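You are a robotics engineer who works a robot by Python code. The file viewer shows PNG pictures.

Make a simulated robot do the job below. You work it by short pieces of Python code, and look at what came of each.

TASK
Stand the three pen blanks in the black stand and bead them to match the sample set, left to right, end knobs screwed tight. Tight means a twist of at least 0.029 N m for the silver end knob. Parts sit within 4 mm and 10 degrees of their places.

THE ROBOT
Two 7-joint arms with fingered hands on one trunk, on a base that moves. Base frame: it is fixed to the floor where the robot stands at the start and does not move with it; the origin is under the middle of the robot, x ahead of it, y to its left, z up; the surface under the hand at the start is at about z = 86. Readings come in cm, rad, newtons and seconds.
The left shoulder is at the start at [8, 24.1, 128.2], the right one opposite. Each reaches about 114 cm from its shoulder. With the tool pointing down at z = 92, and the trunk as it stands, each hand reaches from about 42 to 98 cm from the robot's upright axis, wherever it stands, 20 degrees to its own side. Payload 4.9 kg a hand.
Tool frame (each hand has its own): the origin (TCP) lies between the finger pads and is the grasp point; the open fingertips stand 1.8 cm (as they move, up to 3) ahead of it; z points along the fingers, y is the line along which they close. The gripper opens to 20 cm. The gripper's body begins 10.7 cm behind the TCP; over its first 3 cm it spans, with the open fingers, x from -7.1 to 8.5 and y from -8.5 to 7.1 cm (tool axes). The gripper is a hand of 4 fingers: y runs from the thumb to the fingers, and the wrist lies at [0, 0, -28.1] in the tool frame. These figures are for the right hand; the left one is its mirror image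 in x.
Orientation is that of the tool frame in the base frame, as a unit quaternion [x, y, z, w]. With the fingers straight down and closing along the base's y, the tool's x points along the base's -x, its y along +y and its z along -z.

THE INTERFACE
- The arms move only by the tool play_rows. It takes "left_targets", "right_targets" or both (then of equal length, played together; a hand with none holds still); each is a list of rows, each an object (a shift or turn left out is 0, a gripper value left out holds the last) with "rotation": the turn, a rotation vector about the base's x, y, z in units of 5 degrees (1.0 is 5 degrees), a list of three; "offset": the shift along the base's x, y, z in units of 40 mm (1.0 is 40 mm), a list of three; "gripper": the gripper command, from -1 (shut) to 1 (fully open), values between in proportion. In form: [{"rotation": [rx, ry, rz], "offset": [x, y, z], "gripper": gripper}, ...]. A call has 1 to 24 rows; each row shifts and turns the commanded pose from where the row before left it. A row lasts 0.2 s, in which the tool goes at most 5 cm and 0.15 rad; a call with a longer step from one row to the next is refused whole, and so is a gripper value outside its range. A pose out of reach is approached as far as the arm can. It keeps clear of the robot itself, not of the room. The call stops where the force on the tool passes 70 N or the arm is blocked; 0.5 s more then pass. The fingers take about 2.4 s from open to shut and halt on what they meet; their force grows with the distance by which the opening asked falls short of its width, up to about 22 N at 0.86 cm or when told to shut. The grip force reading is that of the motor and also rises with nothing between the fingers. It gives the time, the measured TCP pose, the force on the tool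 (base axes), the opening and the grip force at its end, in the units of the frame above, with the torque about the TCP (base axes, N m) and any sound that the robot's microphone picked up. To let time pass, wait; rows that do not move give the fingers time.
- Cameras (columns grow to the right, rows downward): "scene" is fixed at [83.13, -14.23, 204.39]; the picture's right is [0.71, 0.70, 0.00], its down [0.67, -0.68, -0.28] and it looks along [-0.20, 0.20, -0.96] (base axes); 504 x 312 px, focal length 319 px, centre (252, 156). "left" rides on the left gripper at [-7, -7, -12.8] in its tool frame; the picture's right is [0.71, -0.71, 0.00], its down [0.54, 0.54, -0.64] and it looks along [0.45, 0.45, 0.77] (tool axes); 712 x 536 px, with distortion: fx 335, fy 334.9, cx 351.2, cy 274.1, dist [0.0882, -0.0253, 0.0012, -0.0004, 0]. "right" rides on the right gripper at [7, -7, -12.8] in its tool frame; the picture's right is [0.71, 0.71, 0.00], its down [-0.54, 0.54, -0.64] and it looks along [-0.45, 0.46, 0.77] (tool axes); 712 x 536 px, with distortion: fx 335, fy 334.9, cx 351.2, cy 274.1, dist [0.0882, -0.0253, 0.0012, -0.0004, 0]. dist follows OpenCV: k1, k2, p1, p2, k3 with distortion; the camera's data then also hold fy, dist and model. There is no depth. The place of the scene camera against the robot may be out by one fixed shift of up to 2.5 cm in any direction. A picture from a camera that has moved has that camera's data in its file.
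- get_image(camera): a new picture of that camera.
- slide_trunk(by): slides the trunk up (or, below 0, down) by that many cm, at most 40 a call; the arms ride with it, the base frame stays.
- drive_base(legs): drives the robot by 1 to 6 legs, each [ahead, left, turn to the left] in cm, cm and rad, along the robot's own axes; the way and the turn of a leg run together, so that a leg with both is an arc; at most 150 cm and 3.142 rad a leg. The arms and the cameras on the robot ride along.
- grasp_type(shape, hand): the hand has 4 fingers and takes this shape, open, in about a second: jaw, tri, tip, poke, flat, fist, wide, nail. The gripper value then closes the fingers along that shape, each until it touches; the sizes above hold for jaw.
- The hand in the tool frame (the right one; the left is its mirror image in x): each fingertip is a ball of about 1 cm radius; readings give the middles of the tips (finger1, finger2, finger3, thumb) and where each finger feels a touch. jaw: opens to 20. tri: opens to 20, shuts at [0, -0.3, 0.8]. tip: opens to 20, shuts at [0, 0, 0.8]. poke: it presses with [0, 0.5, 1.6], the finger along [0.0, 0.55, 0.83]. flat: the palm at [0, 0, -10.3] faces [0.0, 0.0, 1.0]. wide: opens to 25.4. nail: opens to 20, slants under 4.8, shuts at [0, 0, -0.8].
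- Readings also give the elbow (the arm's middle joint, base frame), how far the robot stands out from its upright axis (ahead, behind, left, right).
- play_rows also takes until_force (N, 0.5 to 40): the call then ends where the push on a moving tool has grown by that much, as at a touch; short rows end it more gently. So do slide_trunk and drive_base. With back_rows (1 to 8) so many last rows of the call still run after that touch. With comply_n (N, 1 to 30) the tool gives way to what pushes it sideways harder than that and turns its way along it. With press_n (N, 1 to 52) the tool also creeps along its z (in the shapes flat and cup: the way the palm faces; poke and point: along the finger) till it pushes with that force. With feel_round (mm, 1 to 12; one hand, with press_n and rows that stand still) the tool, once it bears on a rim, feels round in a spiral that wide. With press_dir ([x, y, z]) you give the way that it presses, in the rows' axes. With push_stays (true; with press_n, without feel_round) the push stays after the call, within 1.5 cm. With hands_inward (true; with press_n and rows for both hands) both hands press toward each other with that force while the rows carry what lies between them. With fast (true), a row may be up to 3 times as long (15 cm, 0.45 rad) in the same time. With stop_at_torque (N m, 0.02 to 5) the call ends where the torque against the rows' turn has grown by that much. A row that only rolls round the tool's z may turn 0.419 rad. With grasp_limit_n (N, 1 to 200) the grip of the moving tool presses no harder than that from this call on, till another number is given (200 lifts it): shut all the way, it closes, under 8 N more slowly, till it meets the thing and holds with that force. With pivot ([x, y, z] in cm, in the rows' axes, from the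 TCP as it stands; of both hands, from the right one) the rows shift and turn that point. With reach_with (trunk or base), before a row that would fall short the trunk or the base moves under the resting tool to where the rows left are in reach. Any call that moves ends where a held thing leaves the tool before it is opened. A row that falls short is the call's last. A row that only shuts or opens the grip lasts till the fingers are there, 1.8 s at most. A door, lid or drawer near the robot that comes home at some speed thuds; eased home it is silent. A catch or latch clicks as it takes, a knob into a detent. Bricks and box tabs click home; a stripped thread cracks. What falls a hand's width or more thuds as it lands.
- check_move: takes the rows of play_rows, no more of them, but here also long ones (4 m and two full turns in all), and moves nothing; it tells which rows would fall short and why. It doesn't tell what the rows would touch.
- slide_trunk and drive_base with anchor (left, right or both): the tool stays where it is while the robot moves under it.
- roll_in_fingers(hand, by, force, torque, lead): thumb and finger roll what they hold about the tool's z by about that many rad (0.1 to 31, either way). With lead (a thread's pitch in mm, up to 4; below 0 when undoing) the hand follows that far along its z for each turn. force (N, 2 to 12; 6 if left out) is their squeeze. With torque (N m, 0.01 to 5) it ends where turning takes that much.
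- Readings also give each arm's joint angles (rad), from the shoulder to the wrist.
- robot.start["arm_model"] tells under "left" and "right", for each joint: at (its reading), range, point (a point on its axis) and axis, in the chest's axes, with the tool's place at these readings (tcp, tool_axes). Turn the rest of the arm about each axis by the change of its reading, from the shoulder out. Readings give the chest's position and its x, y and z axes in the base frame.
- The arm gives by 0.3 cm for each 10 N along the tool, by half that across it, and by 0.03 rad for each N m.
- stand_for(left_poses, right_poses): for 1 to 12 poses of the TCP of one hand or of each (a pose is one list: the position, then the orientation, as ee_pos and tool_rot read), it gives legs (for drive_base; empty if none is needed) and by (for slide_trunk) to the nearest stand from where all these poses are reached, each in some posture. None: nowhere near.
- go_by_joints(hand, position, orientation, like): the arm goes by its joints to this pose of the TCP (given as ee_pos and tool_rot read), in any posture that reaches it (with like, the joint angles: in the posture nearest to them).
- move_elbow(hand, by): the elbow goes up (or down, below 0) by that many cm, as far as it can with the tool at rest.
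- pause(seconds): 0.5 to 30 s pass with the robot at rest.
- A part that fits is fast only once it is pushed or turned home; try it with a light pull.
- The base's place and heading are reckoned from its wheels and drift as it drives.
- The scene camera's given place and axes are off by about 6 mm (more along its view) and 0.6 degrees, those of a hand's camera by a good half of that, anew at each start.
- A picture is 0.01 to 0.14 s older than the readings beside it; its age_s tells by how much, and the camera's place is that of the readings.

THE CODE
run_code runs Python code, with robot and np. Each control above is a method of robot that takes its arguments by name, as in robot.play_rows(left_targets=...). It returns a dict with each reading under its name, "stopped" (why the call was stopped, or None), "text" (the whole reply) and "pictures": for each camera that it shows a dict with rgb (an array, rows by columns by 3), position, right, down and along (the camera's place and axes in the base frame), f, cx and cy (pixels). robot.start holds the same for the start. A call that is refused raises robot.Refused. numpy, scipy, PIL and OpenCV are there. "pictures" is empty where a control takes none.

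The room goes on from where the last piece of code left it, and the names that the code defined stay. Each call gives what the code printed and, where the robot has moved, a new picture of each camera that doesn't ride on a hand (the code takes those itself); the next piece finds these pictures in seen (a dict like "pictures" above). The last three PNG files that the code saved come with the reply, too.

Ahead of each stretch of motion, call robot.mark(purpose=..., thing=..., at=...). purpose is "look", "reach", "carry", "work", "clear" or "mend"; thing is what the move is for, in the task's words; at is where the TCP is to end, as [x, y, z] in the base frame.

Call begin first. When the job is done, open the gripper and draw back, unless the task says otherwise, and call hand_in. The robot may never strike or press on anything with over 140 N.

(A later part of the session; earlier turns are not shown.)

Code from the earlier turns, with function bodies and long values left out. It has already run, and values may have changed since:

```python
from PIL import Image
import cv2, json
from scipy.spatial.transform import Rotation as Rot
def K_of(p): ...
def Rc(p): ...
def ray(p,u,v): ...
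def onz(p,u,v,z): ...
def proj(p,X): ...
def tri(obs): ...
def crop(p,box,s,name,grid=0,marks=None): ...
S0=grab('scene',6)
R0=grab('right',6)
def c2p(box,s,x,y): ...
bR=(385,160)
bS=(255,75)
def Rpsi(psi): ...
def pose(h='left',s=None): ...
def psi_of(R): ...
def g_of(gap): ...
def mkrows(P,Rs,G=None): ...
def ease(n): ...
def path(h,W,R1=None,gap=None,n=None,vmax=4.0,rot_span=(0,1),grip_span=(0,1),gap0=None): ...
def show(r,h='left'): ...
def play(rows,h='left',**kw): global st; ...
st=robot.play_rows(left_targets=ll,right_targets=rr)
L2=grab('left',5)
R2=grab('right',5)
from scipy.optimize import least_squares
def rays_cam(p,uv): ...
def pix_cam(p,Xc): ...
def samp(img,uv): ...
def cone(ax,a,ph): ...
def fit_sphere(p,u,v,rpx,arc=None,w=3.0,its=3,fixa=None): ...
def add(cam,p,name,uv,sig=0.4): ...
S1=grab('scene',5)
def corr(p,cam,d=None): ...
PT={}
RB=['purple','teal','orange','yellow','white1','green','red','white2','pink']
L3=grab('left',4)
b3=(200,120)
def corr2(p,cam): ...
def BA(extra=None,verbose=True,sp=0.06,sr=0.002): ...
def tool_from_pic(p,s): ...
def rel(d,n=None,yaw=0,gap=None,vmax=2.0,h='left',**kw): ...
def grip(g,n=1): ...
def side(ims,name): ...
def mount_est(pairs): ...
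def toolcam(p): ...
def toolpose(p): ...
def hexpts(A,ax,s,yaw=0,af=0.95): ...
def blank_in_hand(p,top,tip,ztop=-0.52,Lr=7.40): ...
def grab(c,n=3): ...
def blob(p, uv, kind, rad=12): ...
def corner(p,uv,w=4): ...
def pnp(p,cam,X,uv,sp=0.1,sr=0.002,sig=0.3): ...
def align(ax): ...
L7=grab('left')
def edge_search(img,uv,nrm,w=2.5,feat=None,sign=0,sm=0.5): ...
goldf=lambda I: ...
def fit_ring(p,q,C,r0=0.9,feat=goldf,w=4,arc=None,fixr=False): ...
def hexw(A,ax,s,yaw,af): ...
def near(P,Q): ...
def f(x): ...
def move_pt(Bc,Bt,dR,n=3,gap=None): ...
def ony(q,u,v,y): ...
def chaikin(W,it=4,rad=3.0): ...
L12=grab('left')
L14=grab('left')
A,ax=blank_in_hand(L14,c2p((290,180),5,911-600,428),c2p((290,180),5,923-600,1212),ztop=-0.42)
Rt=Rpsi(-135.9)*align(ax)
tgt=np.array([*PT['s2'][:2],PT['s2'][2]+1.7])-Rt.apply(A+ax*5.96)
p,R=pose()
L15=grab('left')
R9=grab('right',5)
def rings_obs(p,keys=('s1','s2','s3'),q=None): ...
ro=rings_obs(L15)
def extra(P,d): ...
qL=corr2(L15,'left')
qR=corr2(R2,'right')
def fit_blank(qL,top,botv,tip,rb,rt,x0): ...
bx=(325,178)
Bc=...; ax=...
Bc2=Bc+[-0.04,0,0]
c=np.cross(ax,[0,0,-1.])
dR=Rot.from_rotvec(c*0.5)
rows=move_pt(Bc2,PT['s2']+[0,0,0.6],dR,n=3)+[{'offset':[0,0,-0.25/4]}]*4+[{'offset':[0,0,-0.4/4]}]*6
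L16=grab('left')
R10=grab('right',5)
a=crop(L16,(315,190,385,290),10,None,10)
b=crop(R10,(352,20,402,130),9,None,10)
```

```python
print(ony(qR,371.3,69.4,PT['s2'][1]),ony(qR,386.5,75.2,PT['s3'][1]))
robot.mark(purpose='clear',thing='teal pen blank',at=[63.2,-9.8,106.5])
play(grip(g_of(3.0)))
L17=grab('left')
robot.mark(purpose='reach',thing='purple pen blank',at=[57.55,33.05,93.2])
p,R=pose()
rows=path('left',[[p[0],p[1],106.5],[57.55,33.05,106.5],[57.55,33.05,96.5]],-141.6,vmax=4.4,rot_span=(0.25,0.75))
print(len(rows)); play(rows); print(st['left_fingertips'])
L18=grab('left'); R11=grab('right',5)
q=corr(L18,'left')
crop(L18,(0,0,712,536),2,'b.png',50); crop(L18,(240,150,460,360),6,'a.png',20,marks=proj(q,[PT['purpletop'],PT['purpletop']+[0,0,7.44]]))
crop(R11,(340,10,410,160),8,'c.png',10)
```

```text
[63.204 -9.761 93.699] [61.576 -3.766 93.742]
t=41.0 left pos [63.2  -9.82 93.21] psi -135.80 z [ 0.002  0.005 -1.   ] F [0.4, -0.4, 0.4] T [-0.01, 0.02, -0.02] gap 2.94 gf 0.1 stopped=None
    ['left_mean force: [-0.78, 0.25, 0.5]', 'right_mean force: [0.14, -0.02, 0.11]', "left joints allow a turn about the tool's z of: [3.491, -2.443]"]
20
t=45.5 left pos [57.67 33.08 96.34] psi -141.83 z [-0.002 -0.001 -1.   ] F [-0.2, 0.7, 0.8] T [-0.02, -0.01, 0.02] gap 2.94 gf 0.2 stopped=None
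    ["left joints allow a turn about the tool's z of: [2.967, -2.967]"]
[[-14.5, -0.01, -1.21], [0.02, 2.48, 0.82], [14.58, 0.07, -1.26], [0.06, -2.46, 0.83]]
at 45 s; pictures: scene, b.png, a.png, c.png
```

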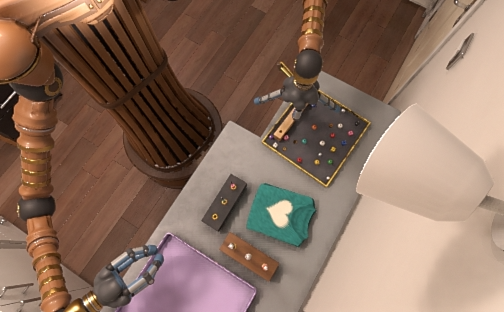

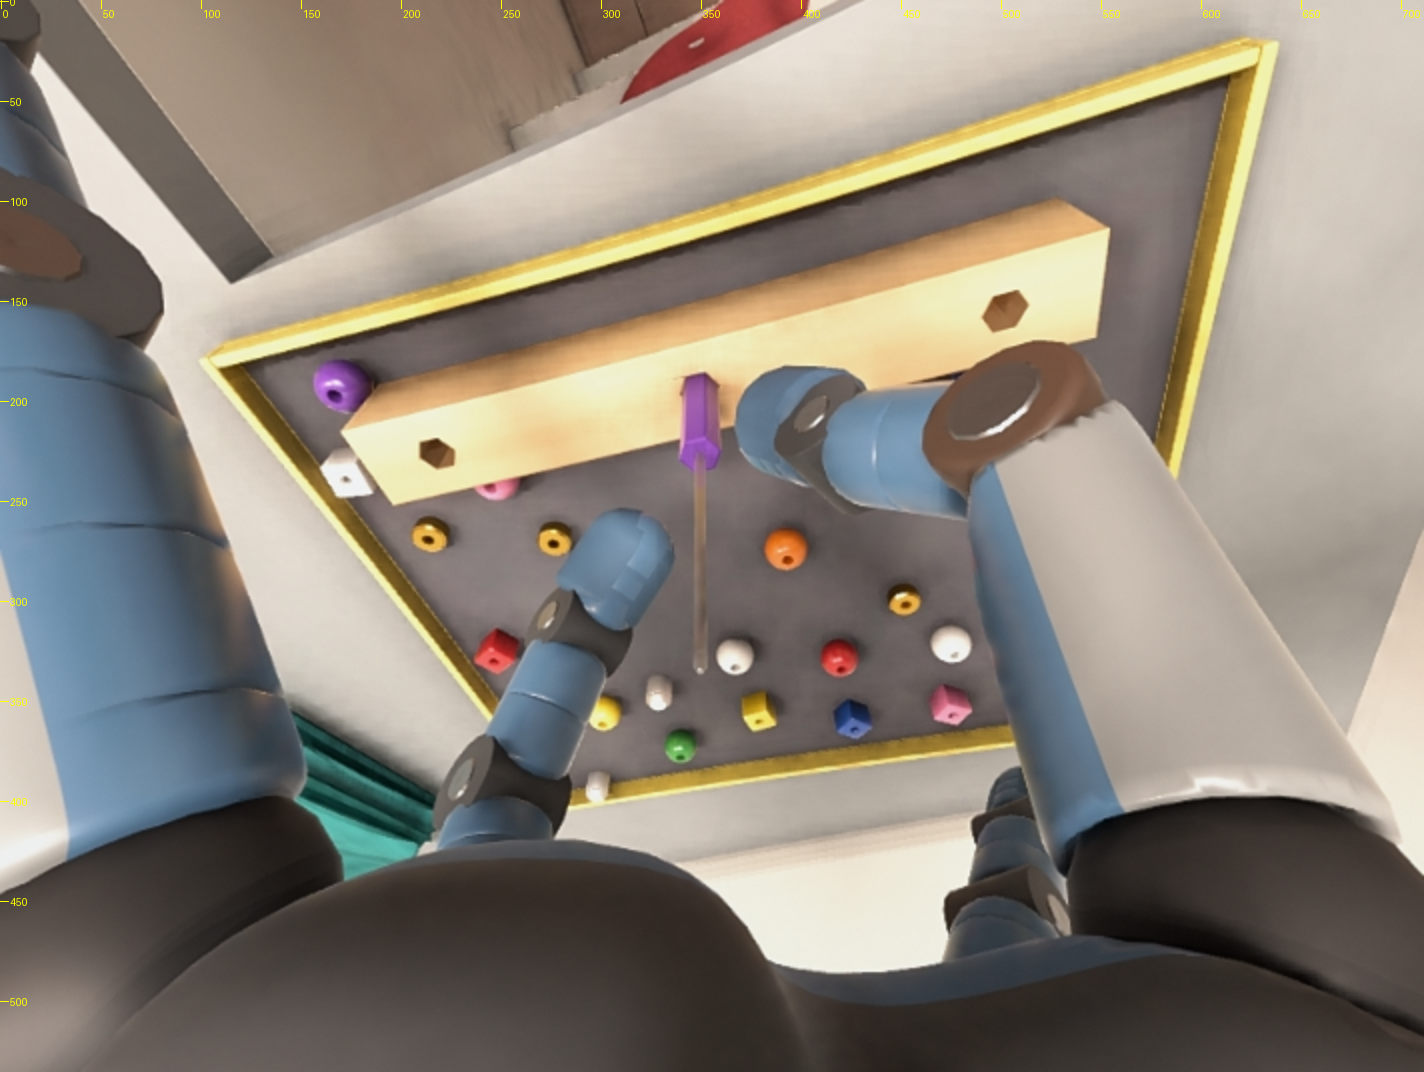

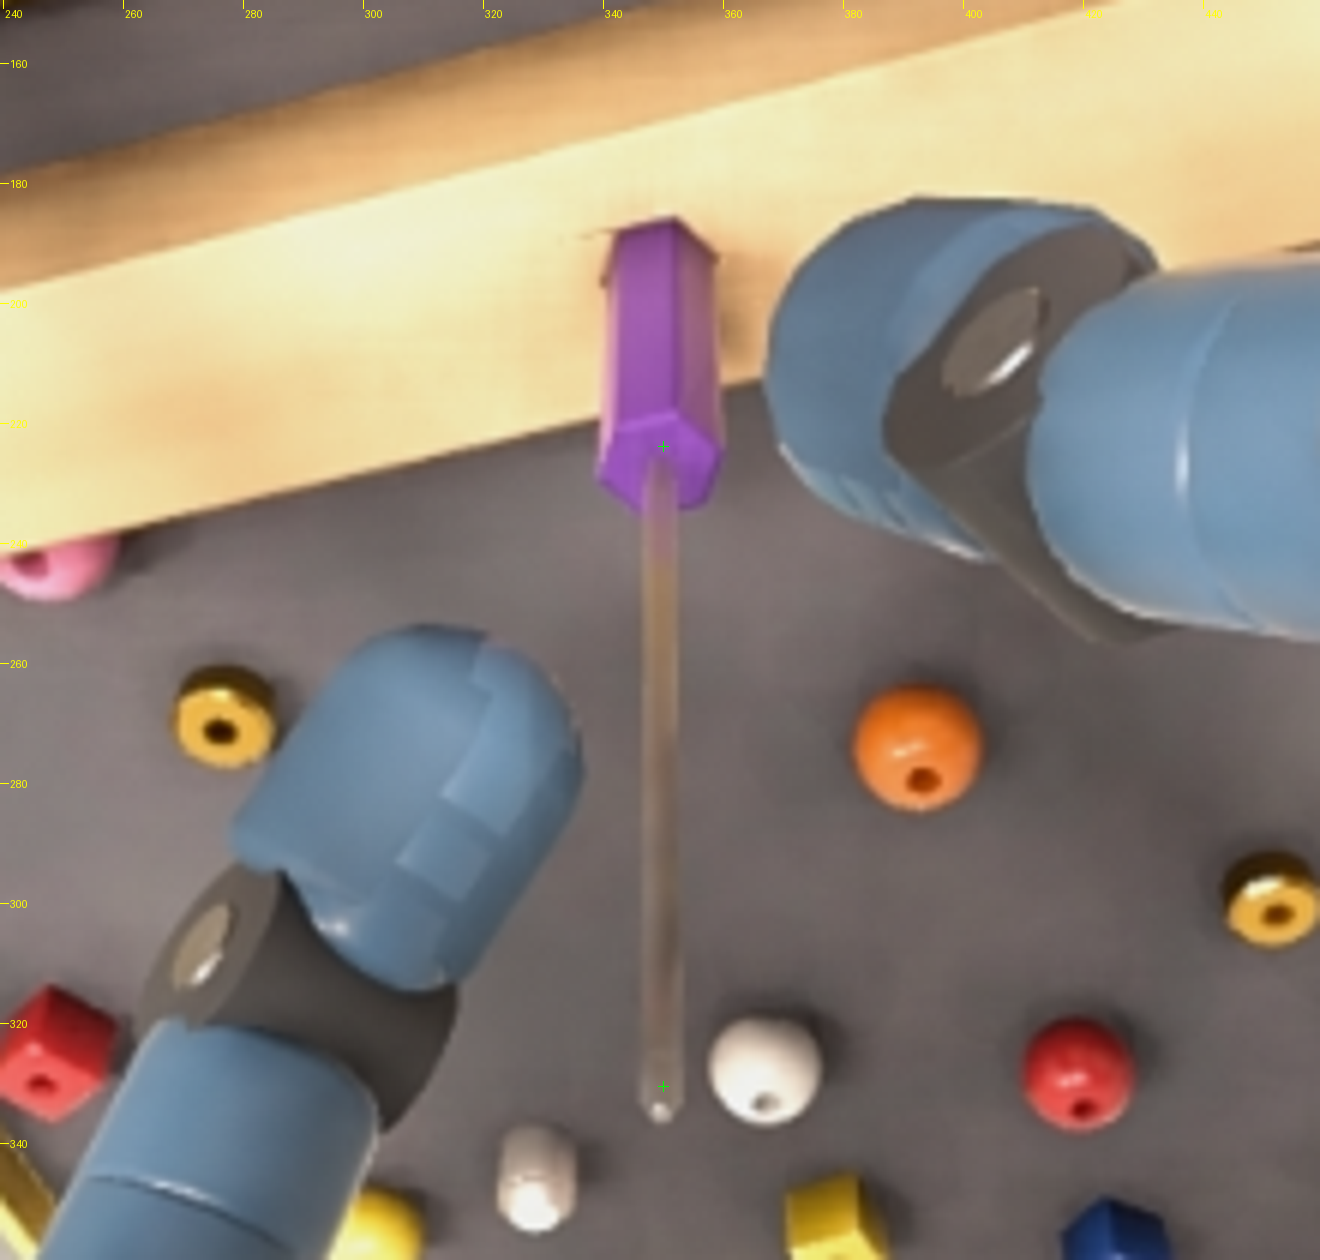

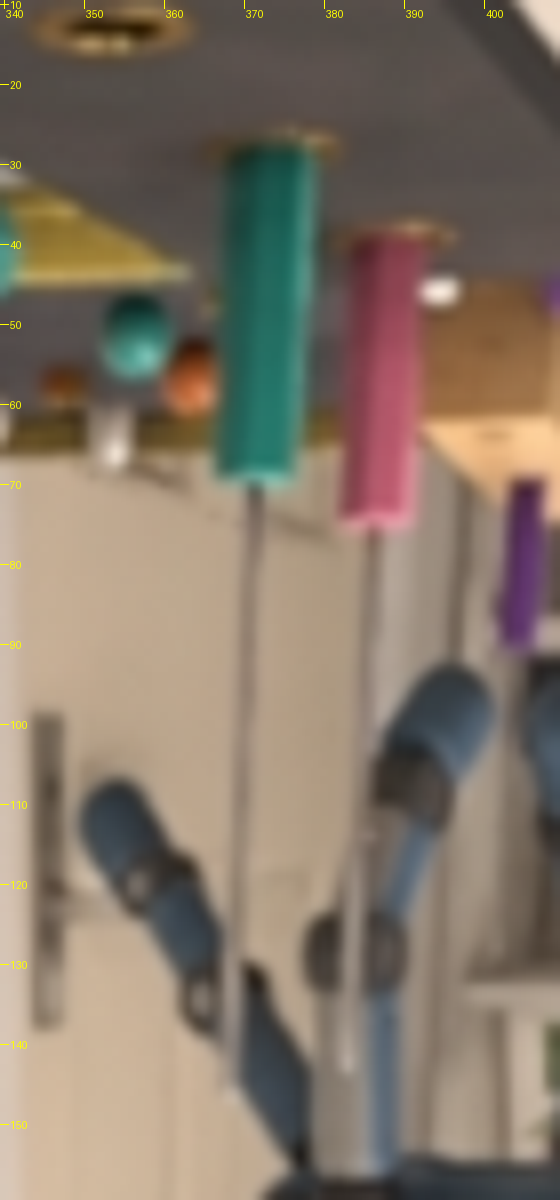

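```python
b=(240,150)
qt=toolcam(L18); ztop=96.34-93.55
At=onz(qt,*c2p(b,6,660,462),ztop); print('in tool',At)
p,R=pose(); d=R.apply([At[0]-0.05,At[1]+0.08,0]); print(d)
play(rel([d[0],d[1],-3.1],n=4))
play(grip(-1,1),grasp_limit_n=10); print(st['left_fingertips'])
L19=grab('left')
robot.mark(purpose='carry',thing='purple pen blank',at=[64.6,-15.8,93.3])
play(rel([0,0,5.0],n=6)); print(st['left_fingertips'])
L20=grab('left')
side([crop(L19,(290,180,410,430),5,None,20),crop(L20,(290,180,410,430),5,None,20)],'a.png')
```

```text
in tool [-0.031 -0.002  2.79 ]
[-0.016 -0.111  0.   ]
t=46.6 left pos [57.61 33.14 93.18] psi -141.83 z [-0.002 -0.001 -1.   ] F [-0.1, -0.5, 0.2] T [0.01, 0.01, -0.04] gap 2.94 gf 0.1 stopped=None
    ["left joints allow a turn about the tool's z of: [2.967, -2.967]"]
t=48.3 left pos [57.6  33.14 93.21] psi -141.83 z [ 0.  0. -1.] F [1.0, 0.5, 0.6] T [0.03, -0.03, -0.01] gap 0.53 gf 9.8 stopped=None
    ['left_mean force: [-0.03, 0.06, 0.01]', 'left_touch: [-, [-0.07, 0.5, 0.86], -, [-0.05, -0.46, 0.85]]', 'right_mean force: [0.13, 0.08, 0.04]', "left joints allow a turn about the tool's z of: [2.967, -2.967]"]
[[-13.08, -0.03, -0.06], [0.04, 1.18, 0.79], [13.23, -0.02, -0.28], [0.0, -1.2, 0.8]]
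t=50.1 left pos [57.63 32.92 98.24] psi -141.83 z [ 0.  0. -1.] F [-0.4, -0.7, 0.3] T [0.01, 0.02, 0.0] gap 0.53 gf 10.6 stopped=None
    ['left_touch: [-, [0.06, 0.48, 0.81], -, [0.0, -0.52, 0.83]]', "left joints allow a turn about the tool's z of: [2.967, -2.967]"]
[[-12.07, 0.02, 0.52], [0.04, 1.18, 0.79], [11.57, -0.02, 0.66], [0.0, -1.2, 0.8]]
at 50 s; pictures: scene, a.png
```

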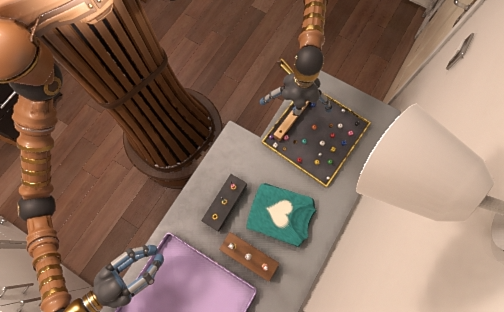

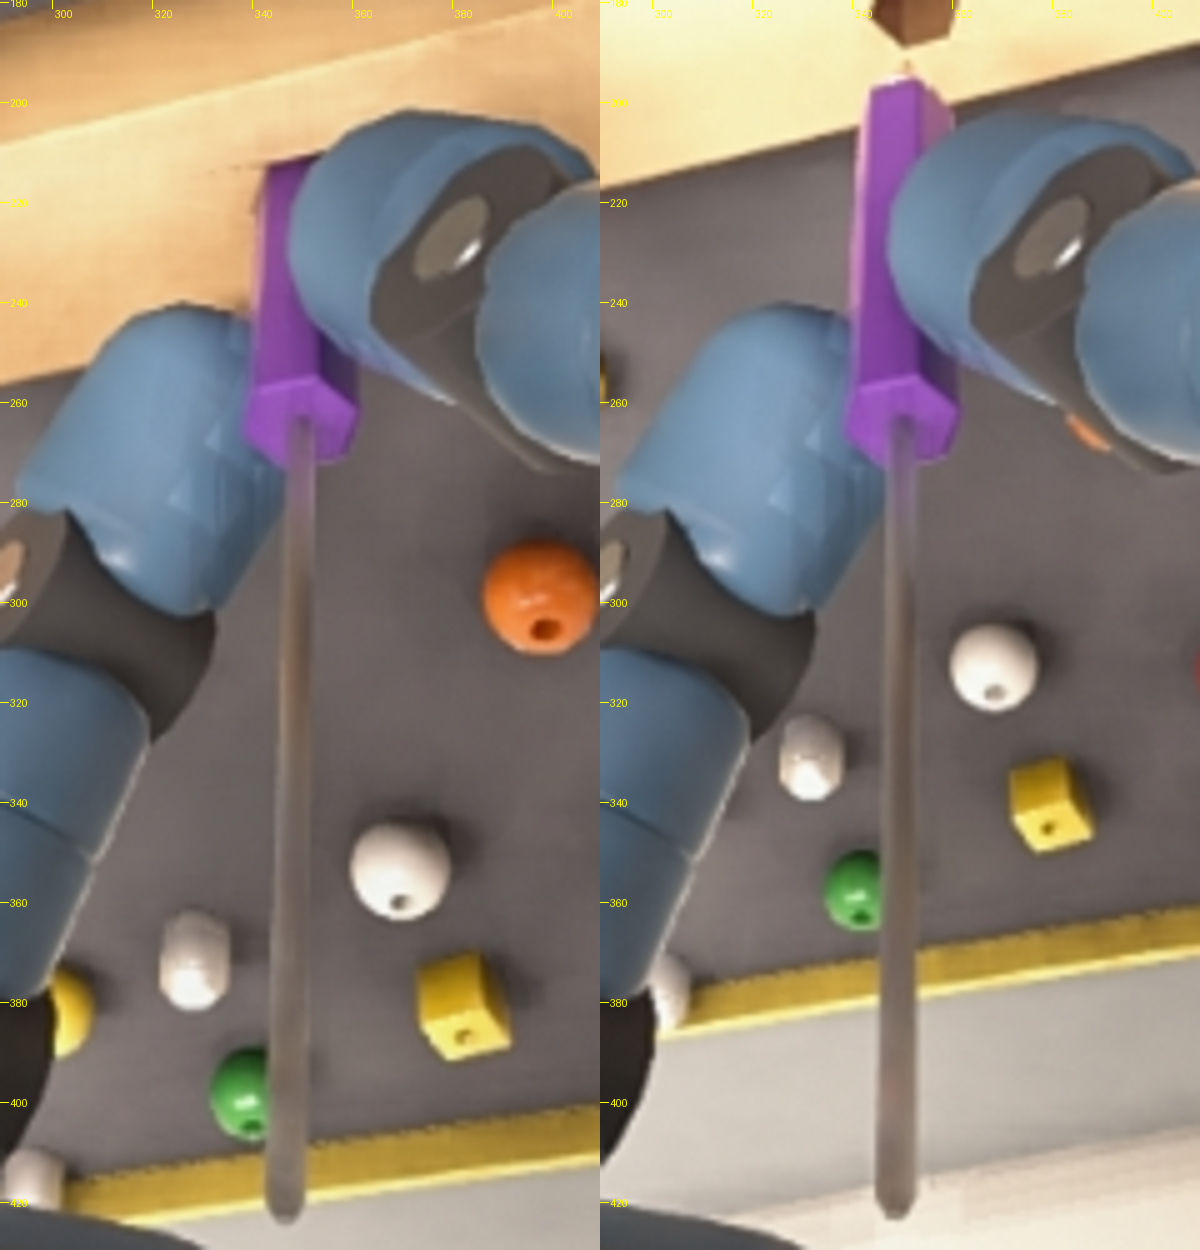

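```python
A,ax=blank_in_hand(L20,c2p((290,180),5,903-600,423),c2p((290,180),5,895-600,1203),ztop=-0.42,Lr=7.52); print(A,np.degrees(ax[:2]))
Rt=Rpsi(-135.9)*align(ax)
tgt=np.array([*PT['s1'][:2],PT['s1'][2]+1.6])-Rt.apply(A+ax*5.96)+[0.08,0.05,0]; print(tgt)
p,R=pose()
rows=path('left',[[p[0]+1,p[1]-4,109],[tgt[0],tgt[1],109.5],tgt],Rt,vmax=4.6)
print(len(rows),robot.check_move(left_targets=rows)['text']); play(rows); print(st['left_fingertips'])
L21=grab('left'); R12=grab('right',5)
crop(L21,(0,0,712,536),2,'b.png',50)
a=crop(L21,(325,178,375,280),12,None,10); c=crop(L21,(330,390,370,430),8,None,10); b=crop(R12,(335,5,380,125),10,None,10); side([a,b,c],'a.png')
```

```text
[ 0.037  0.025 -0.42 ] [0.864 0.277]
[ 64.631 -15.723  97.464]
20 every row is in reach
left fingertips at the last pose, as now bent (base frame): [[56.0, -24.1, 97.1], [65.5, -16.5, 96.6], [72.9, -7.5, 96.7], [63.8, -14.8, 96.6]]
t=54.5 left pos [ 64.54 -15.83  97.44] psi -135.85 z [-0.014 -0.002 -1.   ] F [0.0, 0.2, -0.9] T [-0.03, -0.02, -0.02] gap 0.52 gf 9.9 stopped=None
    ['left_touch: [-, [0.01, 0.53, 0.8], -, [-0.04, -0.51, 0.81]]', "left joints allow a turn about the tool's z of: [3.491, -2.443]"]
[[-12.07, 0.02, 0.52], [0.04, 1.18, 0.79], [11.57, -0.02, 0.66], [0.0, -1.2, 0.8]]
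at 55 s; pictures: scene, b.png, a.png
```

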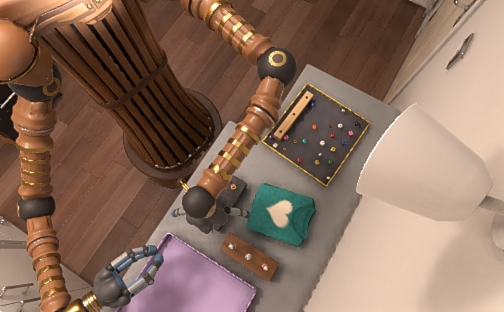

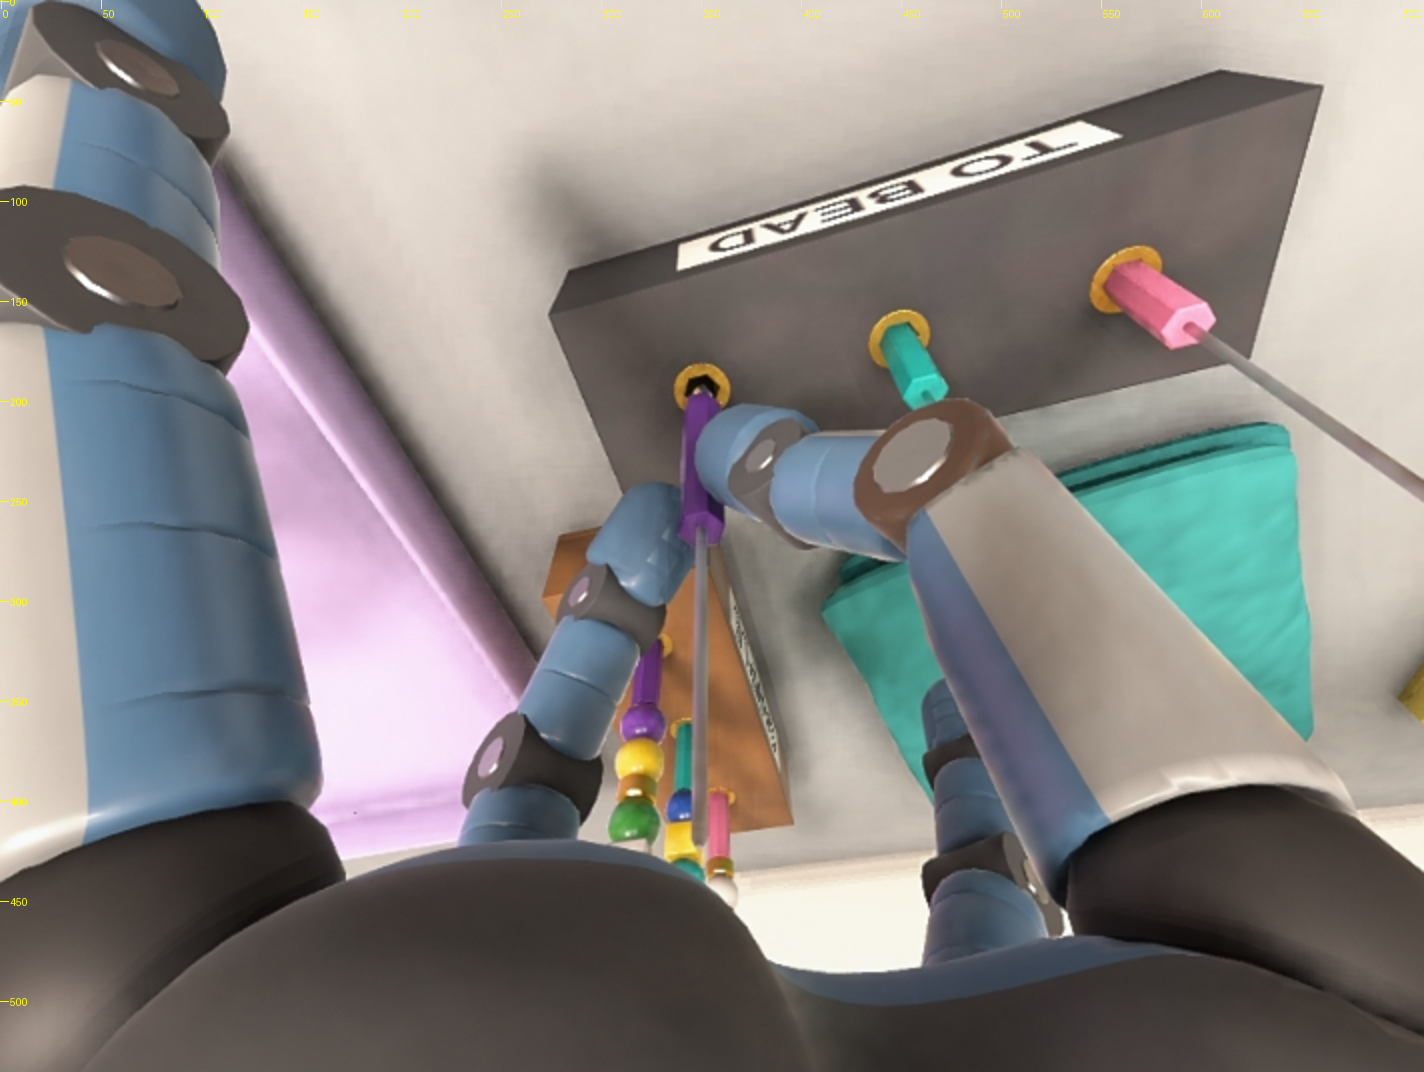

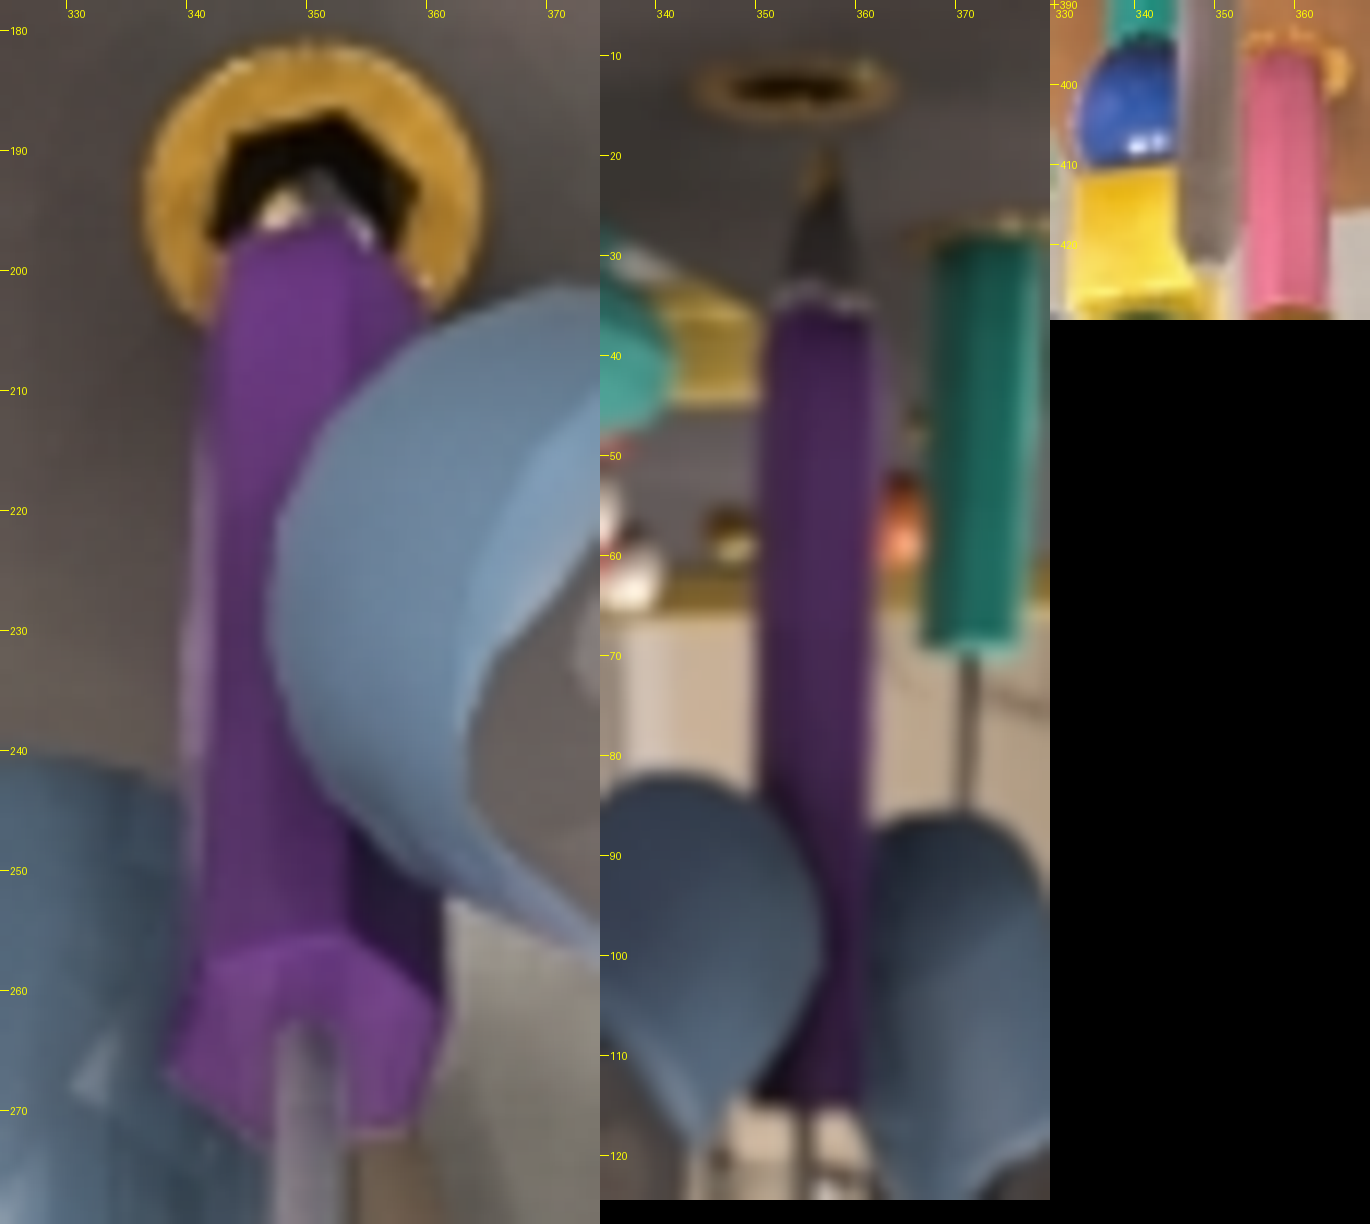

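```python
ro=rings_obs(L21); print(ro)
for k,uv in ro.items(): add('left',L21,k,uv,0.15)
for k,uv in {'cNL':(661.5,43),'cNR':(274.3,157.5),'cNLb':(610,34.5)}.items():
    c=corner(L21,uv,3); print(k,c); add('left',L21,k,c,0.35)
add('left',L21,'cNRb',corner(L21,(284,134.5),3),0.4); add('left',L15,'cNRb',corner(L15,(204,154.3),3),0.4)
BA(extra,verbose=['s1','s2','s3','cNL','cNR','cFL','cFR','cNLb','cNRb'])
qL=corr2(L21,'left'); qR=corr2(R2,'right')
x,ax,Bc=fit_blank(qL,[np.array(c2p(bx,12,*xy)) for xy in [(205,958),(340,928),(447,1015),(405,1130),(165,1075)]],[np.array(c2p(bx,12,*xy)) for xy in [(230,237),(333,207)]],[349.2,419.5],[356.6,35.0],[355.2,115.3],[64.5,-15.8,97.9])
print(Bc,PT['s1'],ony(qR,356.6,35.0,PT['s1'][1]))
```

```text
{'s1': array([350.539, 194.878]), 's2': array([448.976, 169.626]), 's3': array([562.255, 139.826])}
cNL [661.468  42.416]
cNR [273.427 157.003]
cNLb [609.794  34.276]
 pic left [ 46.23  39.74 118.35] [ 0.026 -0.044 -0.002] [-0.008 -0.01  -0.007]
 pic right [ 60.34 -15.29 132.68] [-0.002 -0.013  0.002] [ 0.018  0.008 -0.009]
 pic left [ 56.25  39.63 130.43] [-0.007  0.005 -0.003] [-0.047  0.024  0.021]
 pic right [ 61.26 -51.52  97.68] [0.002 0.003 0.004] [-0.001 -0.019  0.016]
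 pic left [ 46.24  42.93 109.42] [0.007 0.059 0.028] [-0.022 -0.025  0.082]
 pic left [ 52.55  -4.49 110.62] [ 0.081  0.064 -0.014] [ 0.018 -0.04   0.02 ]
 pic left [ 48.83  25.08 109.15] [-0.03  -0.021 -0.019] [ 0.005 -0.046 -0.015]
 pic left [ 52.81  -9.88 110.15] [-0.072 -0.072  0.006] [-0.046  0.116 -0.068]
 pic left [ 54.72 -15.69 110.43] [ 0.002  0.02  -0.008] [ 0.016  0.012 -0.023]
left [-0.009  0.028  0.187] [-0.024  0.226  0.066] +- [0.06  0.123 0.112] [0.13  0.1   0.083]
right [-0.46  -0.108 -0.095] [-0.052  0.246  0.052] +- [0.127 0.175 0.137] [0.118 0.133 0.124]
scene [-0.594 -0.242  0.03 ] [ 0.265 -0.302 -0.262] +- [0.857 0.84  0.366] [0.4   0.404 0.142]
rms 0.45862181401327023
s1 [ 64.617 -15.805  90.315] [0.082 0.084 0.124] [(0.0, -0.0), (0.1, -0.0), (0.0, -0.0), (0.0, 0.1), (-0.0, -0.0), (-0.0, 0.0)]
s2 [63.087 -9.798 90.314] [0.077 0.075 0.124] [(-0.1, 0.0), (0.0, -0.0), (0.0, -0.1), (0.0, -0.0), (-0.0, 0.1), (0.0, 0.0)]
s3 [61.564 -3.795 90.313] [0.073 0.071 0.125] [(-0.1, 0.0), (0.0, -0.1), (0.0, 0.1), (-0.0, -0.1), (0.1, 0.0), (-0.0, -0.1)]
cNL [57.261 -0.969 90.282] [0.072 0.072 0.127] [(0.2, -0.2), (-0.1, 0.1), (0.2, -0.1), (-0.0, 0.2)]
cNR [ 62.174 -20.34   90.286] [0.086 0.094 0.128] [(-0.0, 0.0), (-0.2, 0.6), (0.0, -0.0)]
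cFL [64.002  0.717 90.287] [0.078 0.078 0.128] [(-0.1, -0.1), (0.2, 0.3)]
cFR [ 68.911 -18.602  90.289] [0.093 0.093 0.128] [(0.0, -0.5), (-0.0, 0.2), (-0.1, 0.1)]
cNLb [57.255 -1.005 86.156] [0.073 0.077 0.144] [(-0.2, 0.0), (0.1, -0.0), (0.1, 0.0)]
cNRb [ 62.239 -20.394  85.987] [0.108 0.113 0.223] [(-0.0, -0.1), (0.0, 0.1)]
[ 64.451 -15.839  97.859  -0.011   0.002   1.812   5.982   7.39 ] [ -0.646   0.114 103.83 ] 1.5768127579972457
[ 64.384 -15.827  91.878] [ 64.617 -15.805  90.315] [ 64.35  -15.805  91.788]
at 55 s; pictures: none, as the robot has not moved
```

```python
c=np.cross(ax,[0,0,-1.]); dR=Rot.from_rotvec(c*0.7)
rows=move_pt(Bc+[-0.01,0,-0.05],PT['s1']+[0,0,0.6],dR,n=3)+[{'offset':[0,0,-0.25/4]}]*4+[{'offset':[0,0,-0.4/4]}]*6
play(rows,until_force=5)
print(st['left_fingertips'])
L22=grab('left'); R13=grab('right',5)
a=crop(L22,(315,190,385,290),10,None,10); b=crop(R13,(335,5,400,130),9,None,10); side([a,b],'a.png')
```

```text
t=57.6 left pos [ 64.8  -15.71  93.25] psi -135.69 z [-0.006 -0.007 -1.   ] F [-0.4, -0.4, 1.8] T [-0.03, 0.01, 0.01] gap 0.48 gf 10.4 stopped=None
    ['left_touch: [-, [-0.05, 0.54, 0.81], -, [-0.01, -0.44, 0.83]]', "left joints allow a turn about the tool's z of: [3.491, -2.443]"]
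[[-12.07, 0.02, 0.52], [-0.03, 1.31, 0.76], [11.57, -0.02, 0.66], [-0.06, -1.13, 0.77]]
at 58 s; pictures: scene, a.png
```

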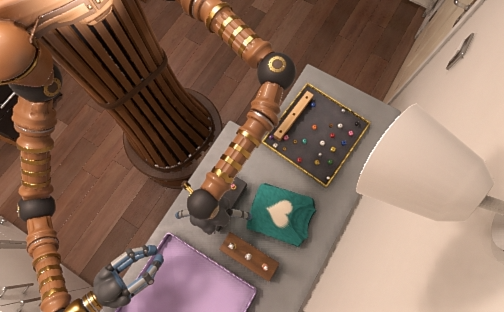

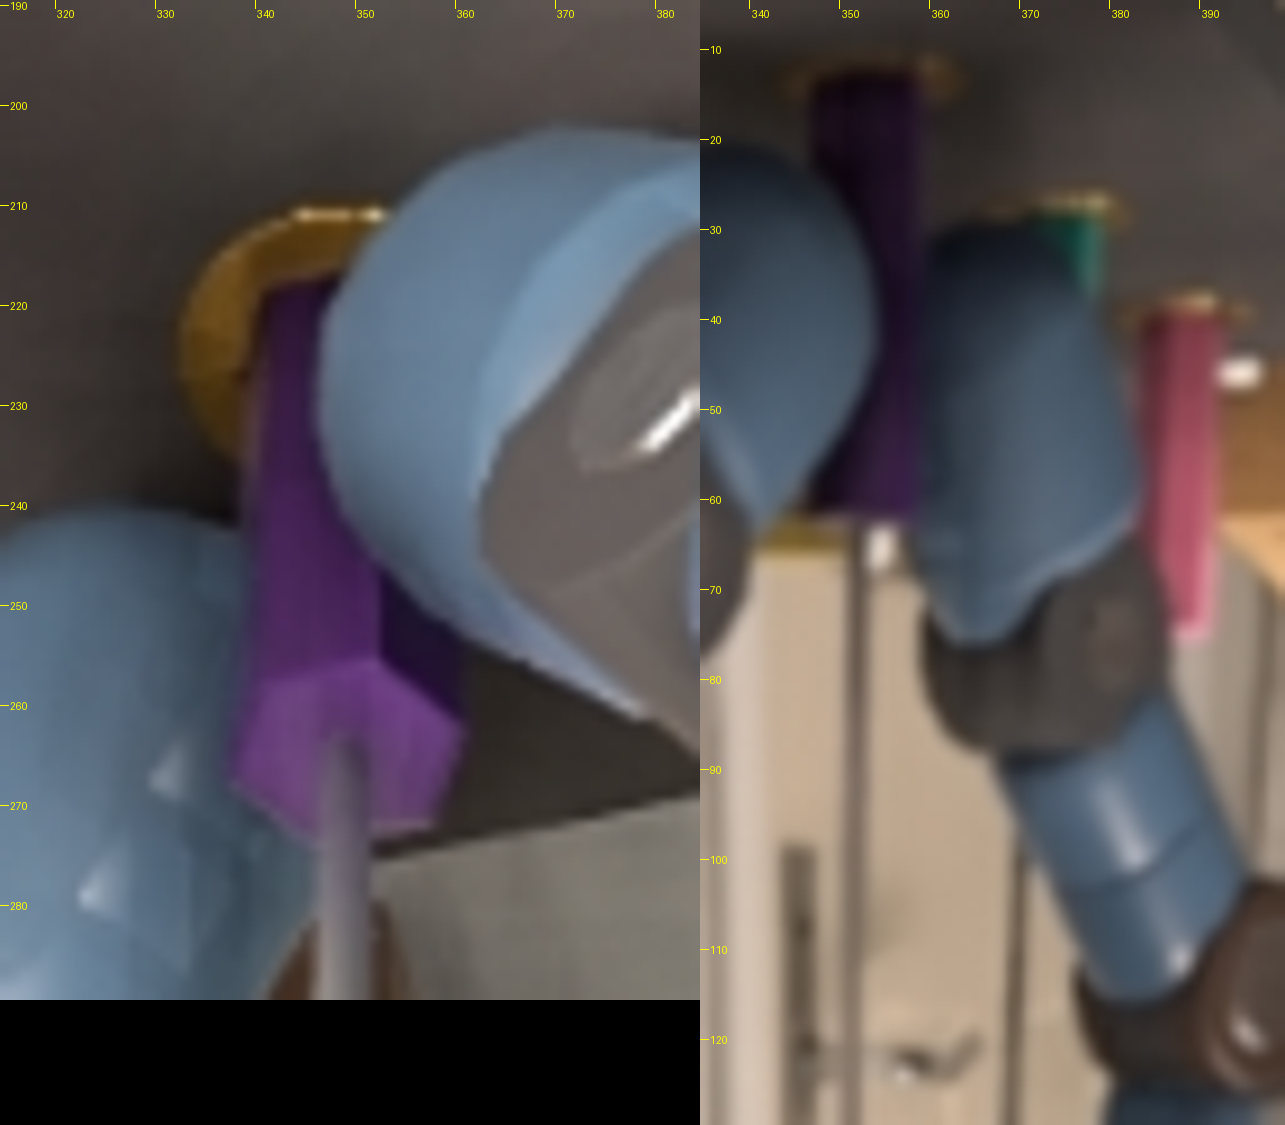

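```python
print(ony(qR,352.2,62.4,PT['s1'][1]))
side([crop(L12,(220,130,330,240),6,None,10),crop(L18,(90,160,210,260),6,None,10)],'a.png')
side([crop(L18,(580,10,650,70),7,None,10),crop(L3,(420,70,470,120),7,None,10),crop(L3,(440,350,490,390),7,None,10)],'b.png')
side([crop(L12,(330,360,400,410),7,None,10),crop(L2,(120,290,190,340),7,None,10),crop(L2,(350,310,400,350),7,None,10)],'c.png')
```

```text
[ 64.725 -15.805  93.717]
at 58 s; pictures: a.png, b.png, c.png
```

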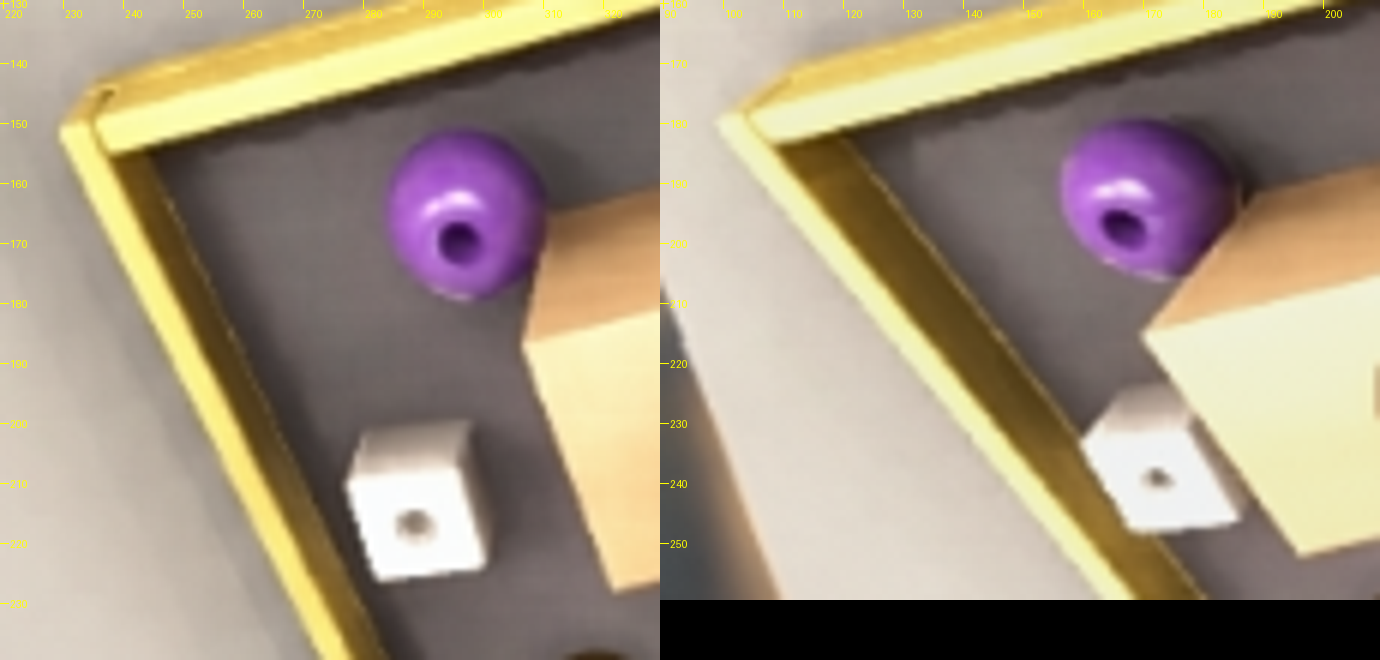

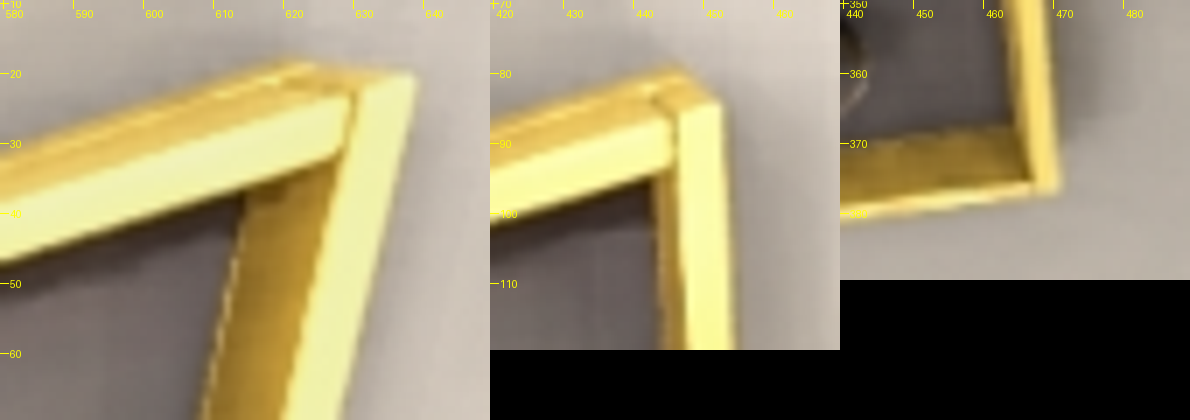

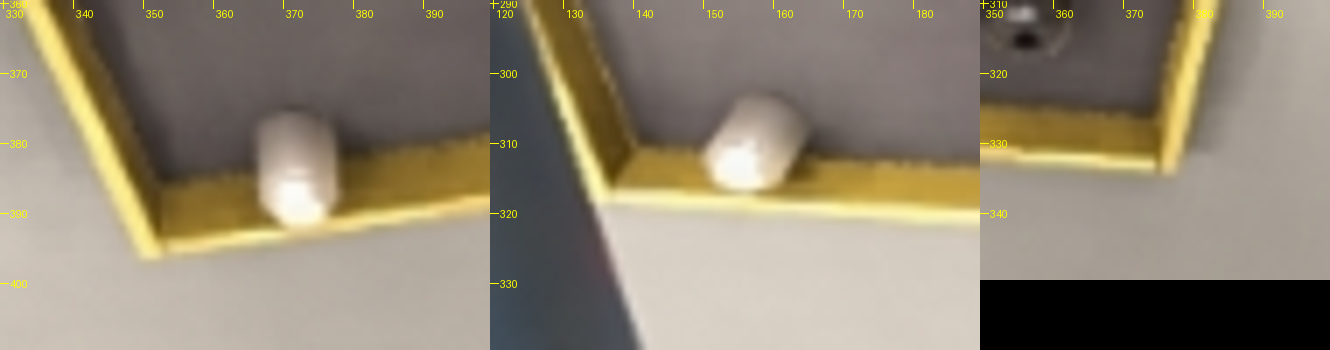

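```python
# rim inner top corners
add('left',L12,'iNR',c2p((220,130),6,113,156),.5); add('left',L18,'iNR',c2p((90,160),6,777-660,147),.5)
add('left',L18,'iNL',c2p((580,10),7,342,152),.5); add('left',L3,'iNL',c2p((420,70),7,676-490,162),.5)
add('left',L18,'trayNL',c2p((580,10),7,417,74),.6)
add('left',L3,'iFL',c2p((440,350),7,1031-840,181),.5); add('left',L2,'iFL',c2p((350,310),7,1158-980,159),.5)
add('left',L12,'iFR',c2p((330,360),7,162,241),.5); add('left',L2,'iFR',c2p((120,290),7,612-490,187),.5)
add('left',L12,'fFR',c2p((330,360),7,162,185),.5); add('left',L2,'fFR',c2p((120,290),7,636-490,147),.5)
add('right',R0,'iFR',c2p(bR,6,92,823),.7)
b=(240,150)
for k,xy in {'purpletop':(660,462),'orange':(918,746),'white1':(765,1069),'red':(1078,1073),'knobA':(537,1176),'gold2':(224,716),'gold3':(1272,899)}.items(): add('left',L18,k,c2p(b,6,*xy),0.4)
for k,uv in {'purple':c2p((90,160),6,1152-660,200),'rackNR':c2p((90,160),6,1141-660,333),'rackFR':c2p((90,160),6,1300-660,556),'rackNL':(554.6,114.6),'rackFL':(548,168.5),'gold1':(215,266.7),'white2':(475.3,321.7),'green':(339.7,372.7),'knobC':(298.7,392.5),'bcube':(426,359),'pcube':(475.5,352),'ycube':(379,355)}.items(): add('left',L18,k,uv,0.5)
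add('left',L12,'rackFR',c2p(b,6,493,471),.4); add('right',R0,'rackFR',c2p(bR,6,886,390),.6)
add('left',L3,'bcube',c2p(b3,4,583,1004),.5); add('left',L3,'pcube',c2p(b3,4,758,980),.5); add('right',R0,'bcube',c2p(bR,6,561,991),.5); add('scene',S0,'pcube',c2p(bS,10,957,581),.4)
add('left',L2,'blue',(343.3,176.7),.5); add('scene',S0,'blue',c2p(bS,10,580,296),.4); add('left',L12,'blue',(640.5,162),.8)
def extra(P,d):
    o=[(P[k][2]-P['teal'][2])/0.03 for k in RB+['blue'] if k!='teal']
    o+=[(P[k][2]-P['rackNR'][2])/.02 for k in('rackFL','rackNL','rackFR')]+[(P['pinktop'][2]-P['tealtop'][2])/.03,(P['s1'][2]-P['s2'][2])/.01,(P['s3'][2]-P['s2'][2])/.01]
    o+=[(P[k][2]-P['s2'][2]+.03)/.03 for k in('cNL','cNR','cFL','cFR')]
    o+=[(P[k][2]-P['iNR'][2])/.02 for k in('iNL','iFL','iFR','trayNL')]
    return o
BA(extra,verbose=False)
for k in PT: print(k,PT[k])
def topview(p,q,z,box=(52,88,14,54),s=30):
    xs=np.arange(box[1],box[0],-1/s); ys=np.arange(box[3],box[2],-1/s)
    X,Y=np.meshgrid(xs,ys,indexing='ij'); W=np.c_[X.ravel(),Y.ravel(),np.full(X.size,z)]
    uv=proj(q,W).astype(np.float32).reshape(len(xs),len(ys),2)
    return Image.fromarray(cv2.remap(p['rgb'],uv[...,0],uv[...,1],cv2.INTER_CUBIC))
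topview(L18,corr2(L18,'left'),87.85).save('a.png'); topview(L12,corr2(L12,'left'),87.85).save('b.png')
```

```text
pic left [ 46.23  39.74 118.35] [ 0.042 -0.057  0.029] [-0.006  0.009  0.002]
 pic right [ 60.34 -15.29 132.68] [-0.001 -0.013  0.003] [ 0.017  0.012 -0.005]
 pic left [ 56.25  39.63 130.43] [-0.009  0.004 -0.001] [-0.032  0.036  0.029]
 pic right [ 61.26 -51.52  97.68] [0.002 0.003 0.003] [ 0.007 -0.015  0.013]
 pic left [ 46.24  42.93 109.42] [0.019 0.046 0.029] [-0.016 -0.069  0.091]
 pic left [ 52.55  -4.49 110.62] [ 0.08   0.071 -0.001] [ 0.016 -0.046  0.019]
 pic left [ 48.83  25.08 109.15] [-0.028 -0.035 -0.006] [-0.008 -0.06   0.024]
 pic left [ 52.81  -9.88 110.15] [-0.073 -0.067  0.016] [-0.045  0.107 -0.066]
 pic left [ 54.72 -15.69 110.43] [ 0.004  0.024 -0.004] [ 0.021  0.006 -0.02 ]
 pic left [ 47.84  34.2  109.36] [-0.053  0.018 -0.089] [ 0.006  0.073 -0.074]
left [-0.016  0.023  0.186] [-0.009  0.245  0.076] +- [0.058 0.12  0.112] [0.118 0.096 0.081]
right [-0.457 -0.114 -0.111] [-0.074  0.25   0.059] +- [0.125 0.174 0.137] [0.116 0.132 0.123]
scene [-0.655 -0.191  0.042] [ 0.296 -0.274 -0.273] +- [0.837 0.815 0.36 ] [0.387 0.394 0.138]
rms 0.4615857129143284
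purple [57.312 20.667 87.33 ]
teal [67.551 28.452 87.334]
orange [66.482 35.591 87.326]
yellow [76.669 25.593 87.332]
white1 [73.033 32.854 87.336]
green [80.113 29.207 87.332]
black [77.492 48.533 87.214]
red [73.73  37.891 87.328]
white2 [73.306 43.127 87.337]
knobA [75.498 28.705 87.201]
knobB [69.852 48.925 87.114]
knobC [83.71  23.73  87.215]
ycube [77.604 33.71  87.272]
rcube [71.326 21.491 87.236]
gold1 [64.256 20.849 86.931]
gold2 [65.082 25.887 86.931]
gold3 [70.557 40.875 86.861]
wcube [60.723 19.296 87.301]
pink [61.615 24.573 87.342]
pinktip [ 56.203  41.924 101.031]
rackFL [57.354 44.617 89.864]
rackNL [54.385 44.166 89.866]
rackNR [57.712 21.426 89.863]
tealtop [58.77  24.123 93.632]
trayNL [51.269 48.193 87.561]
pinktop [56.186 41.915 93.637]
s1 [ 64.609 -15.797  90.32 ]
s2 [63.08  -9.791 90.319]
s3 [61.557 -3.788 90.318]
purpletop [57.527 33.011 93.581]
cNL [57.253 -0.961 90.288]
cNR [ 62.166 -20.332  90.29 ]
cFL [63.996  0.727 90.292]
cFR [ 68.903 -18.594  90.293]
cNLb [57.246 -0.996 86.162]
cNRb [ 62.231 -20.383  85.993]
iNR [56.227 17.132 87.561]
iNL [51.653 47.868 87.558]
iFL [80.557 52.113 87.561]
iFR [84.978 21.358 87.564]
fFR [84.944 21.346 86.604]
rackFR [60.668 21.845 89.864]
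bcube [78.906 38.698 87.16 ]
pcube [78.157 43.684 87.245]
blue [59.781 42.447 87.337]
at 58 s; pictures: a.png, b.png
```

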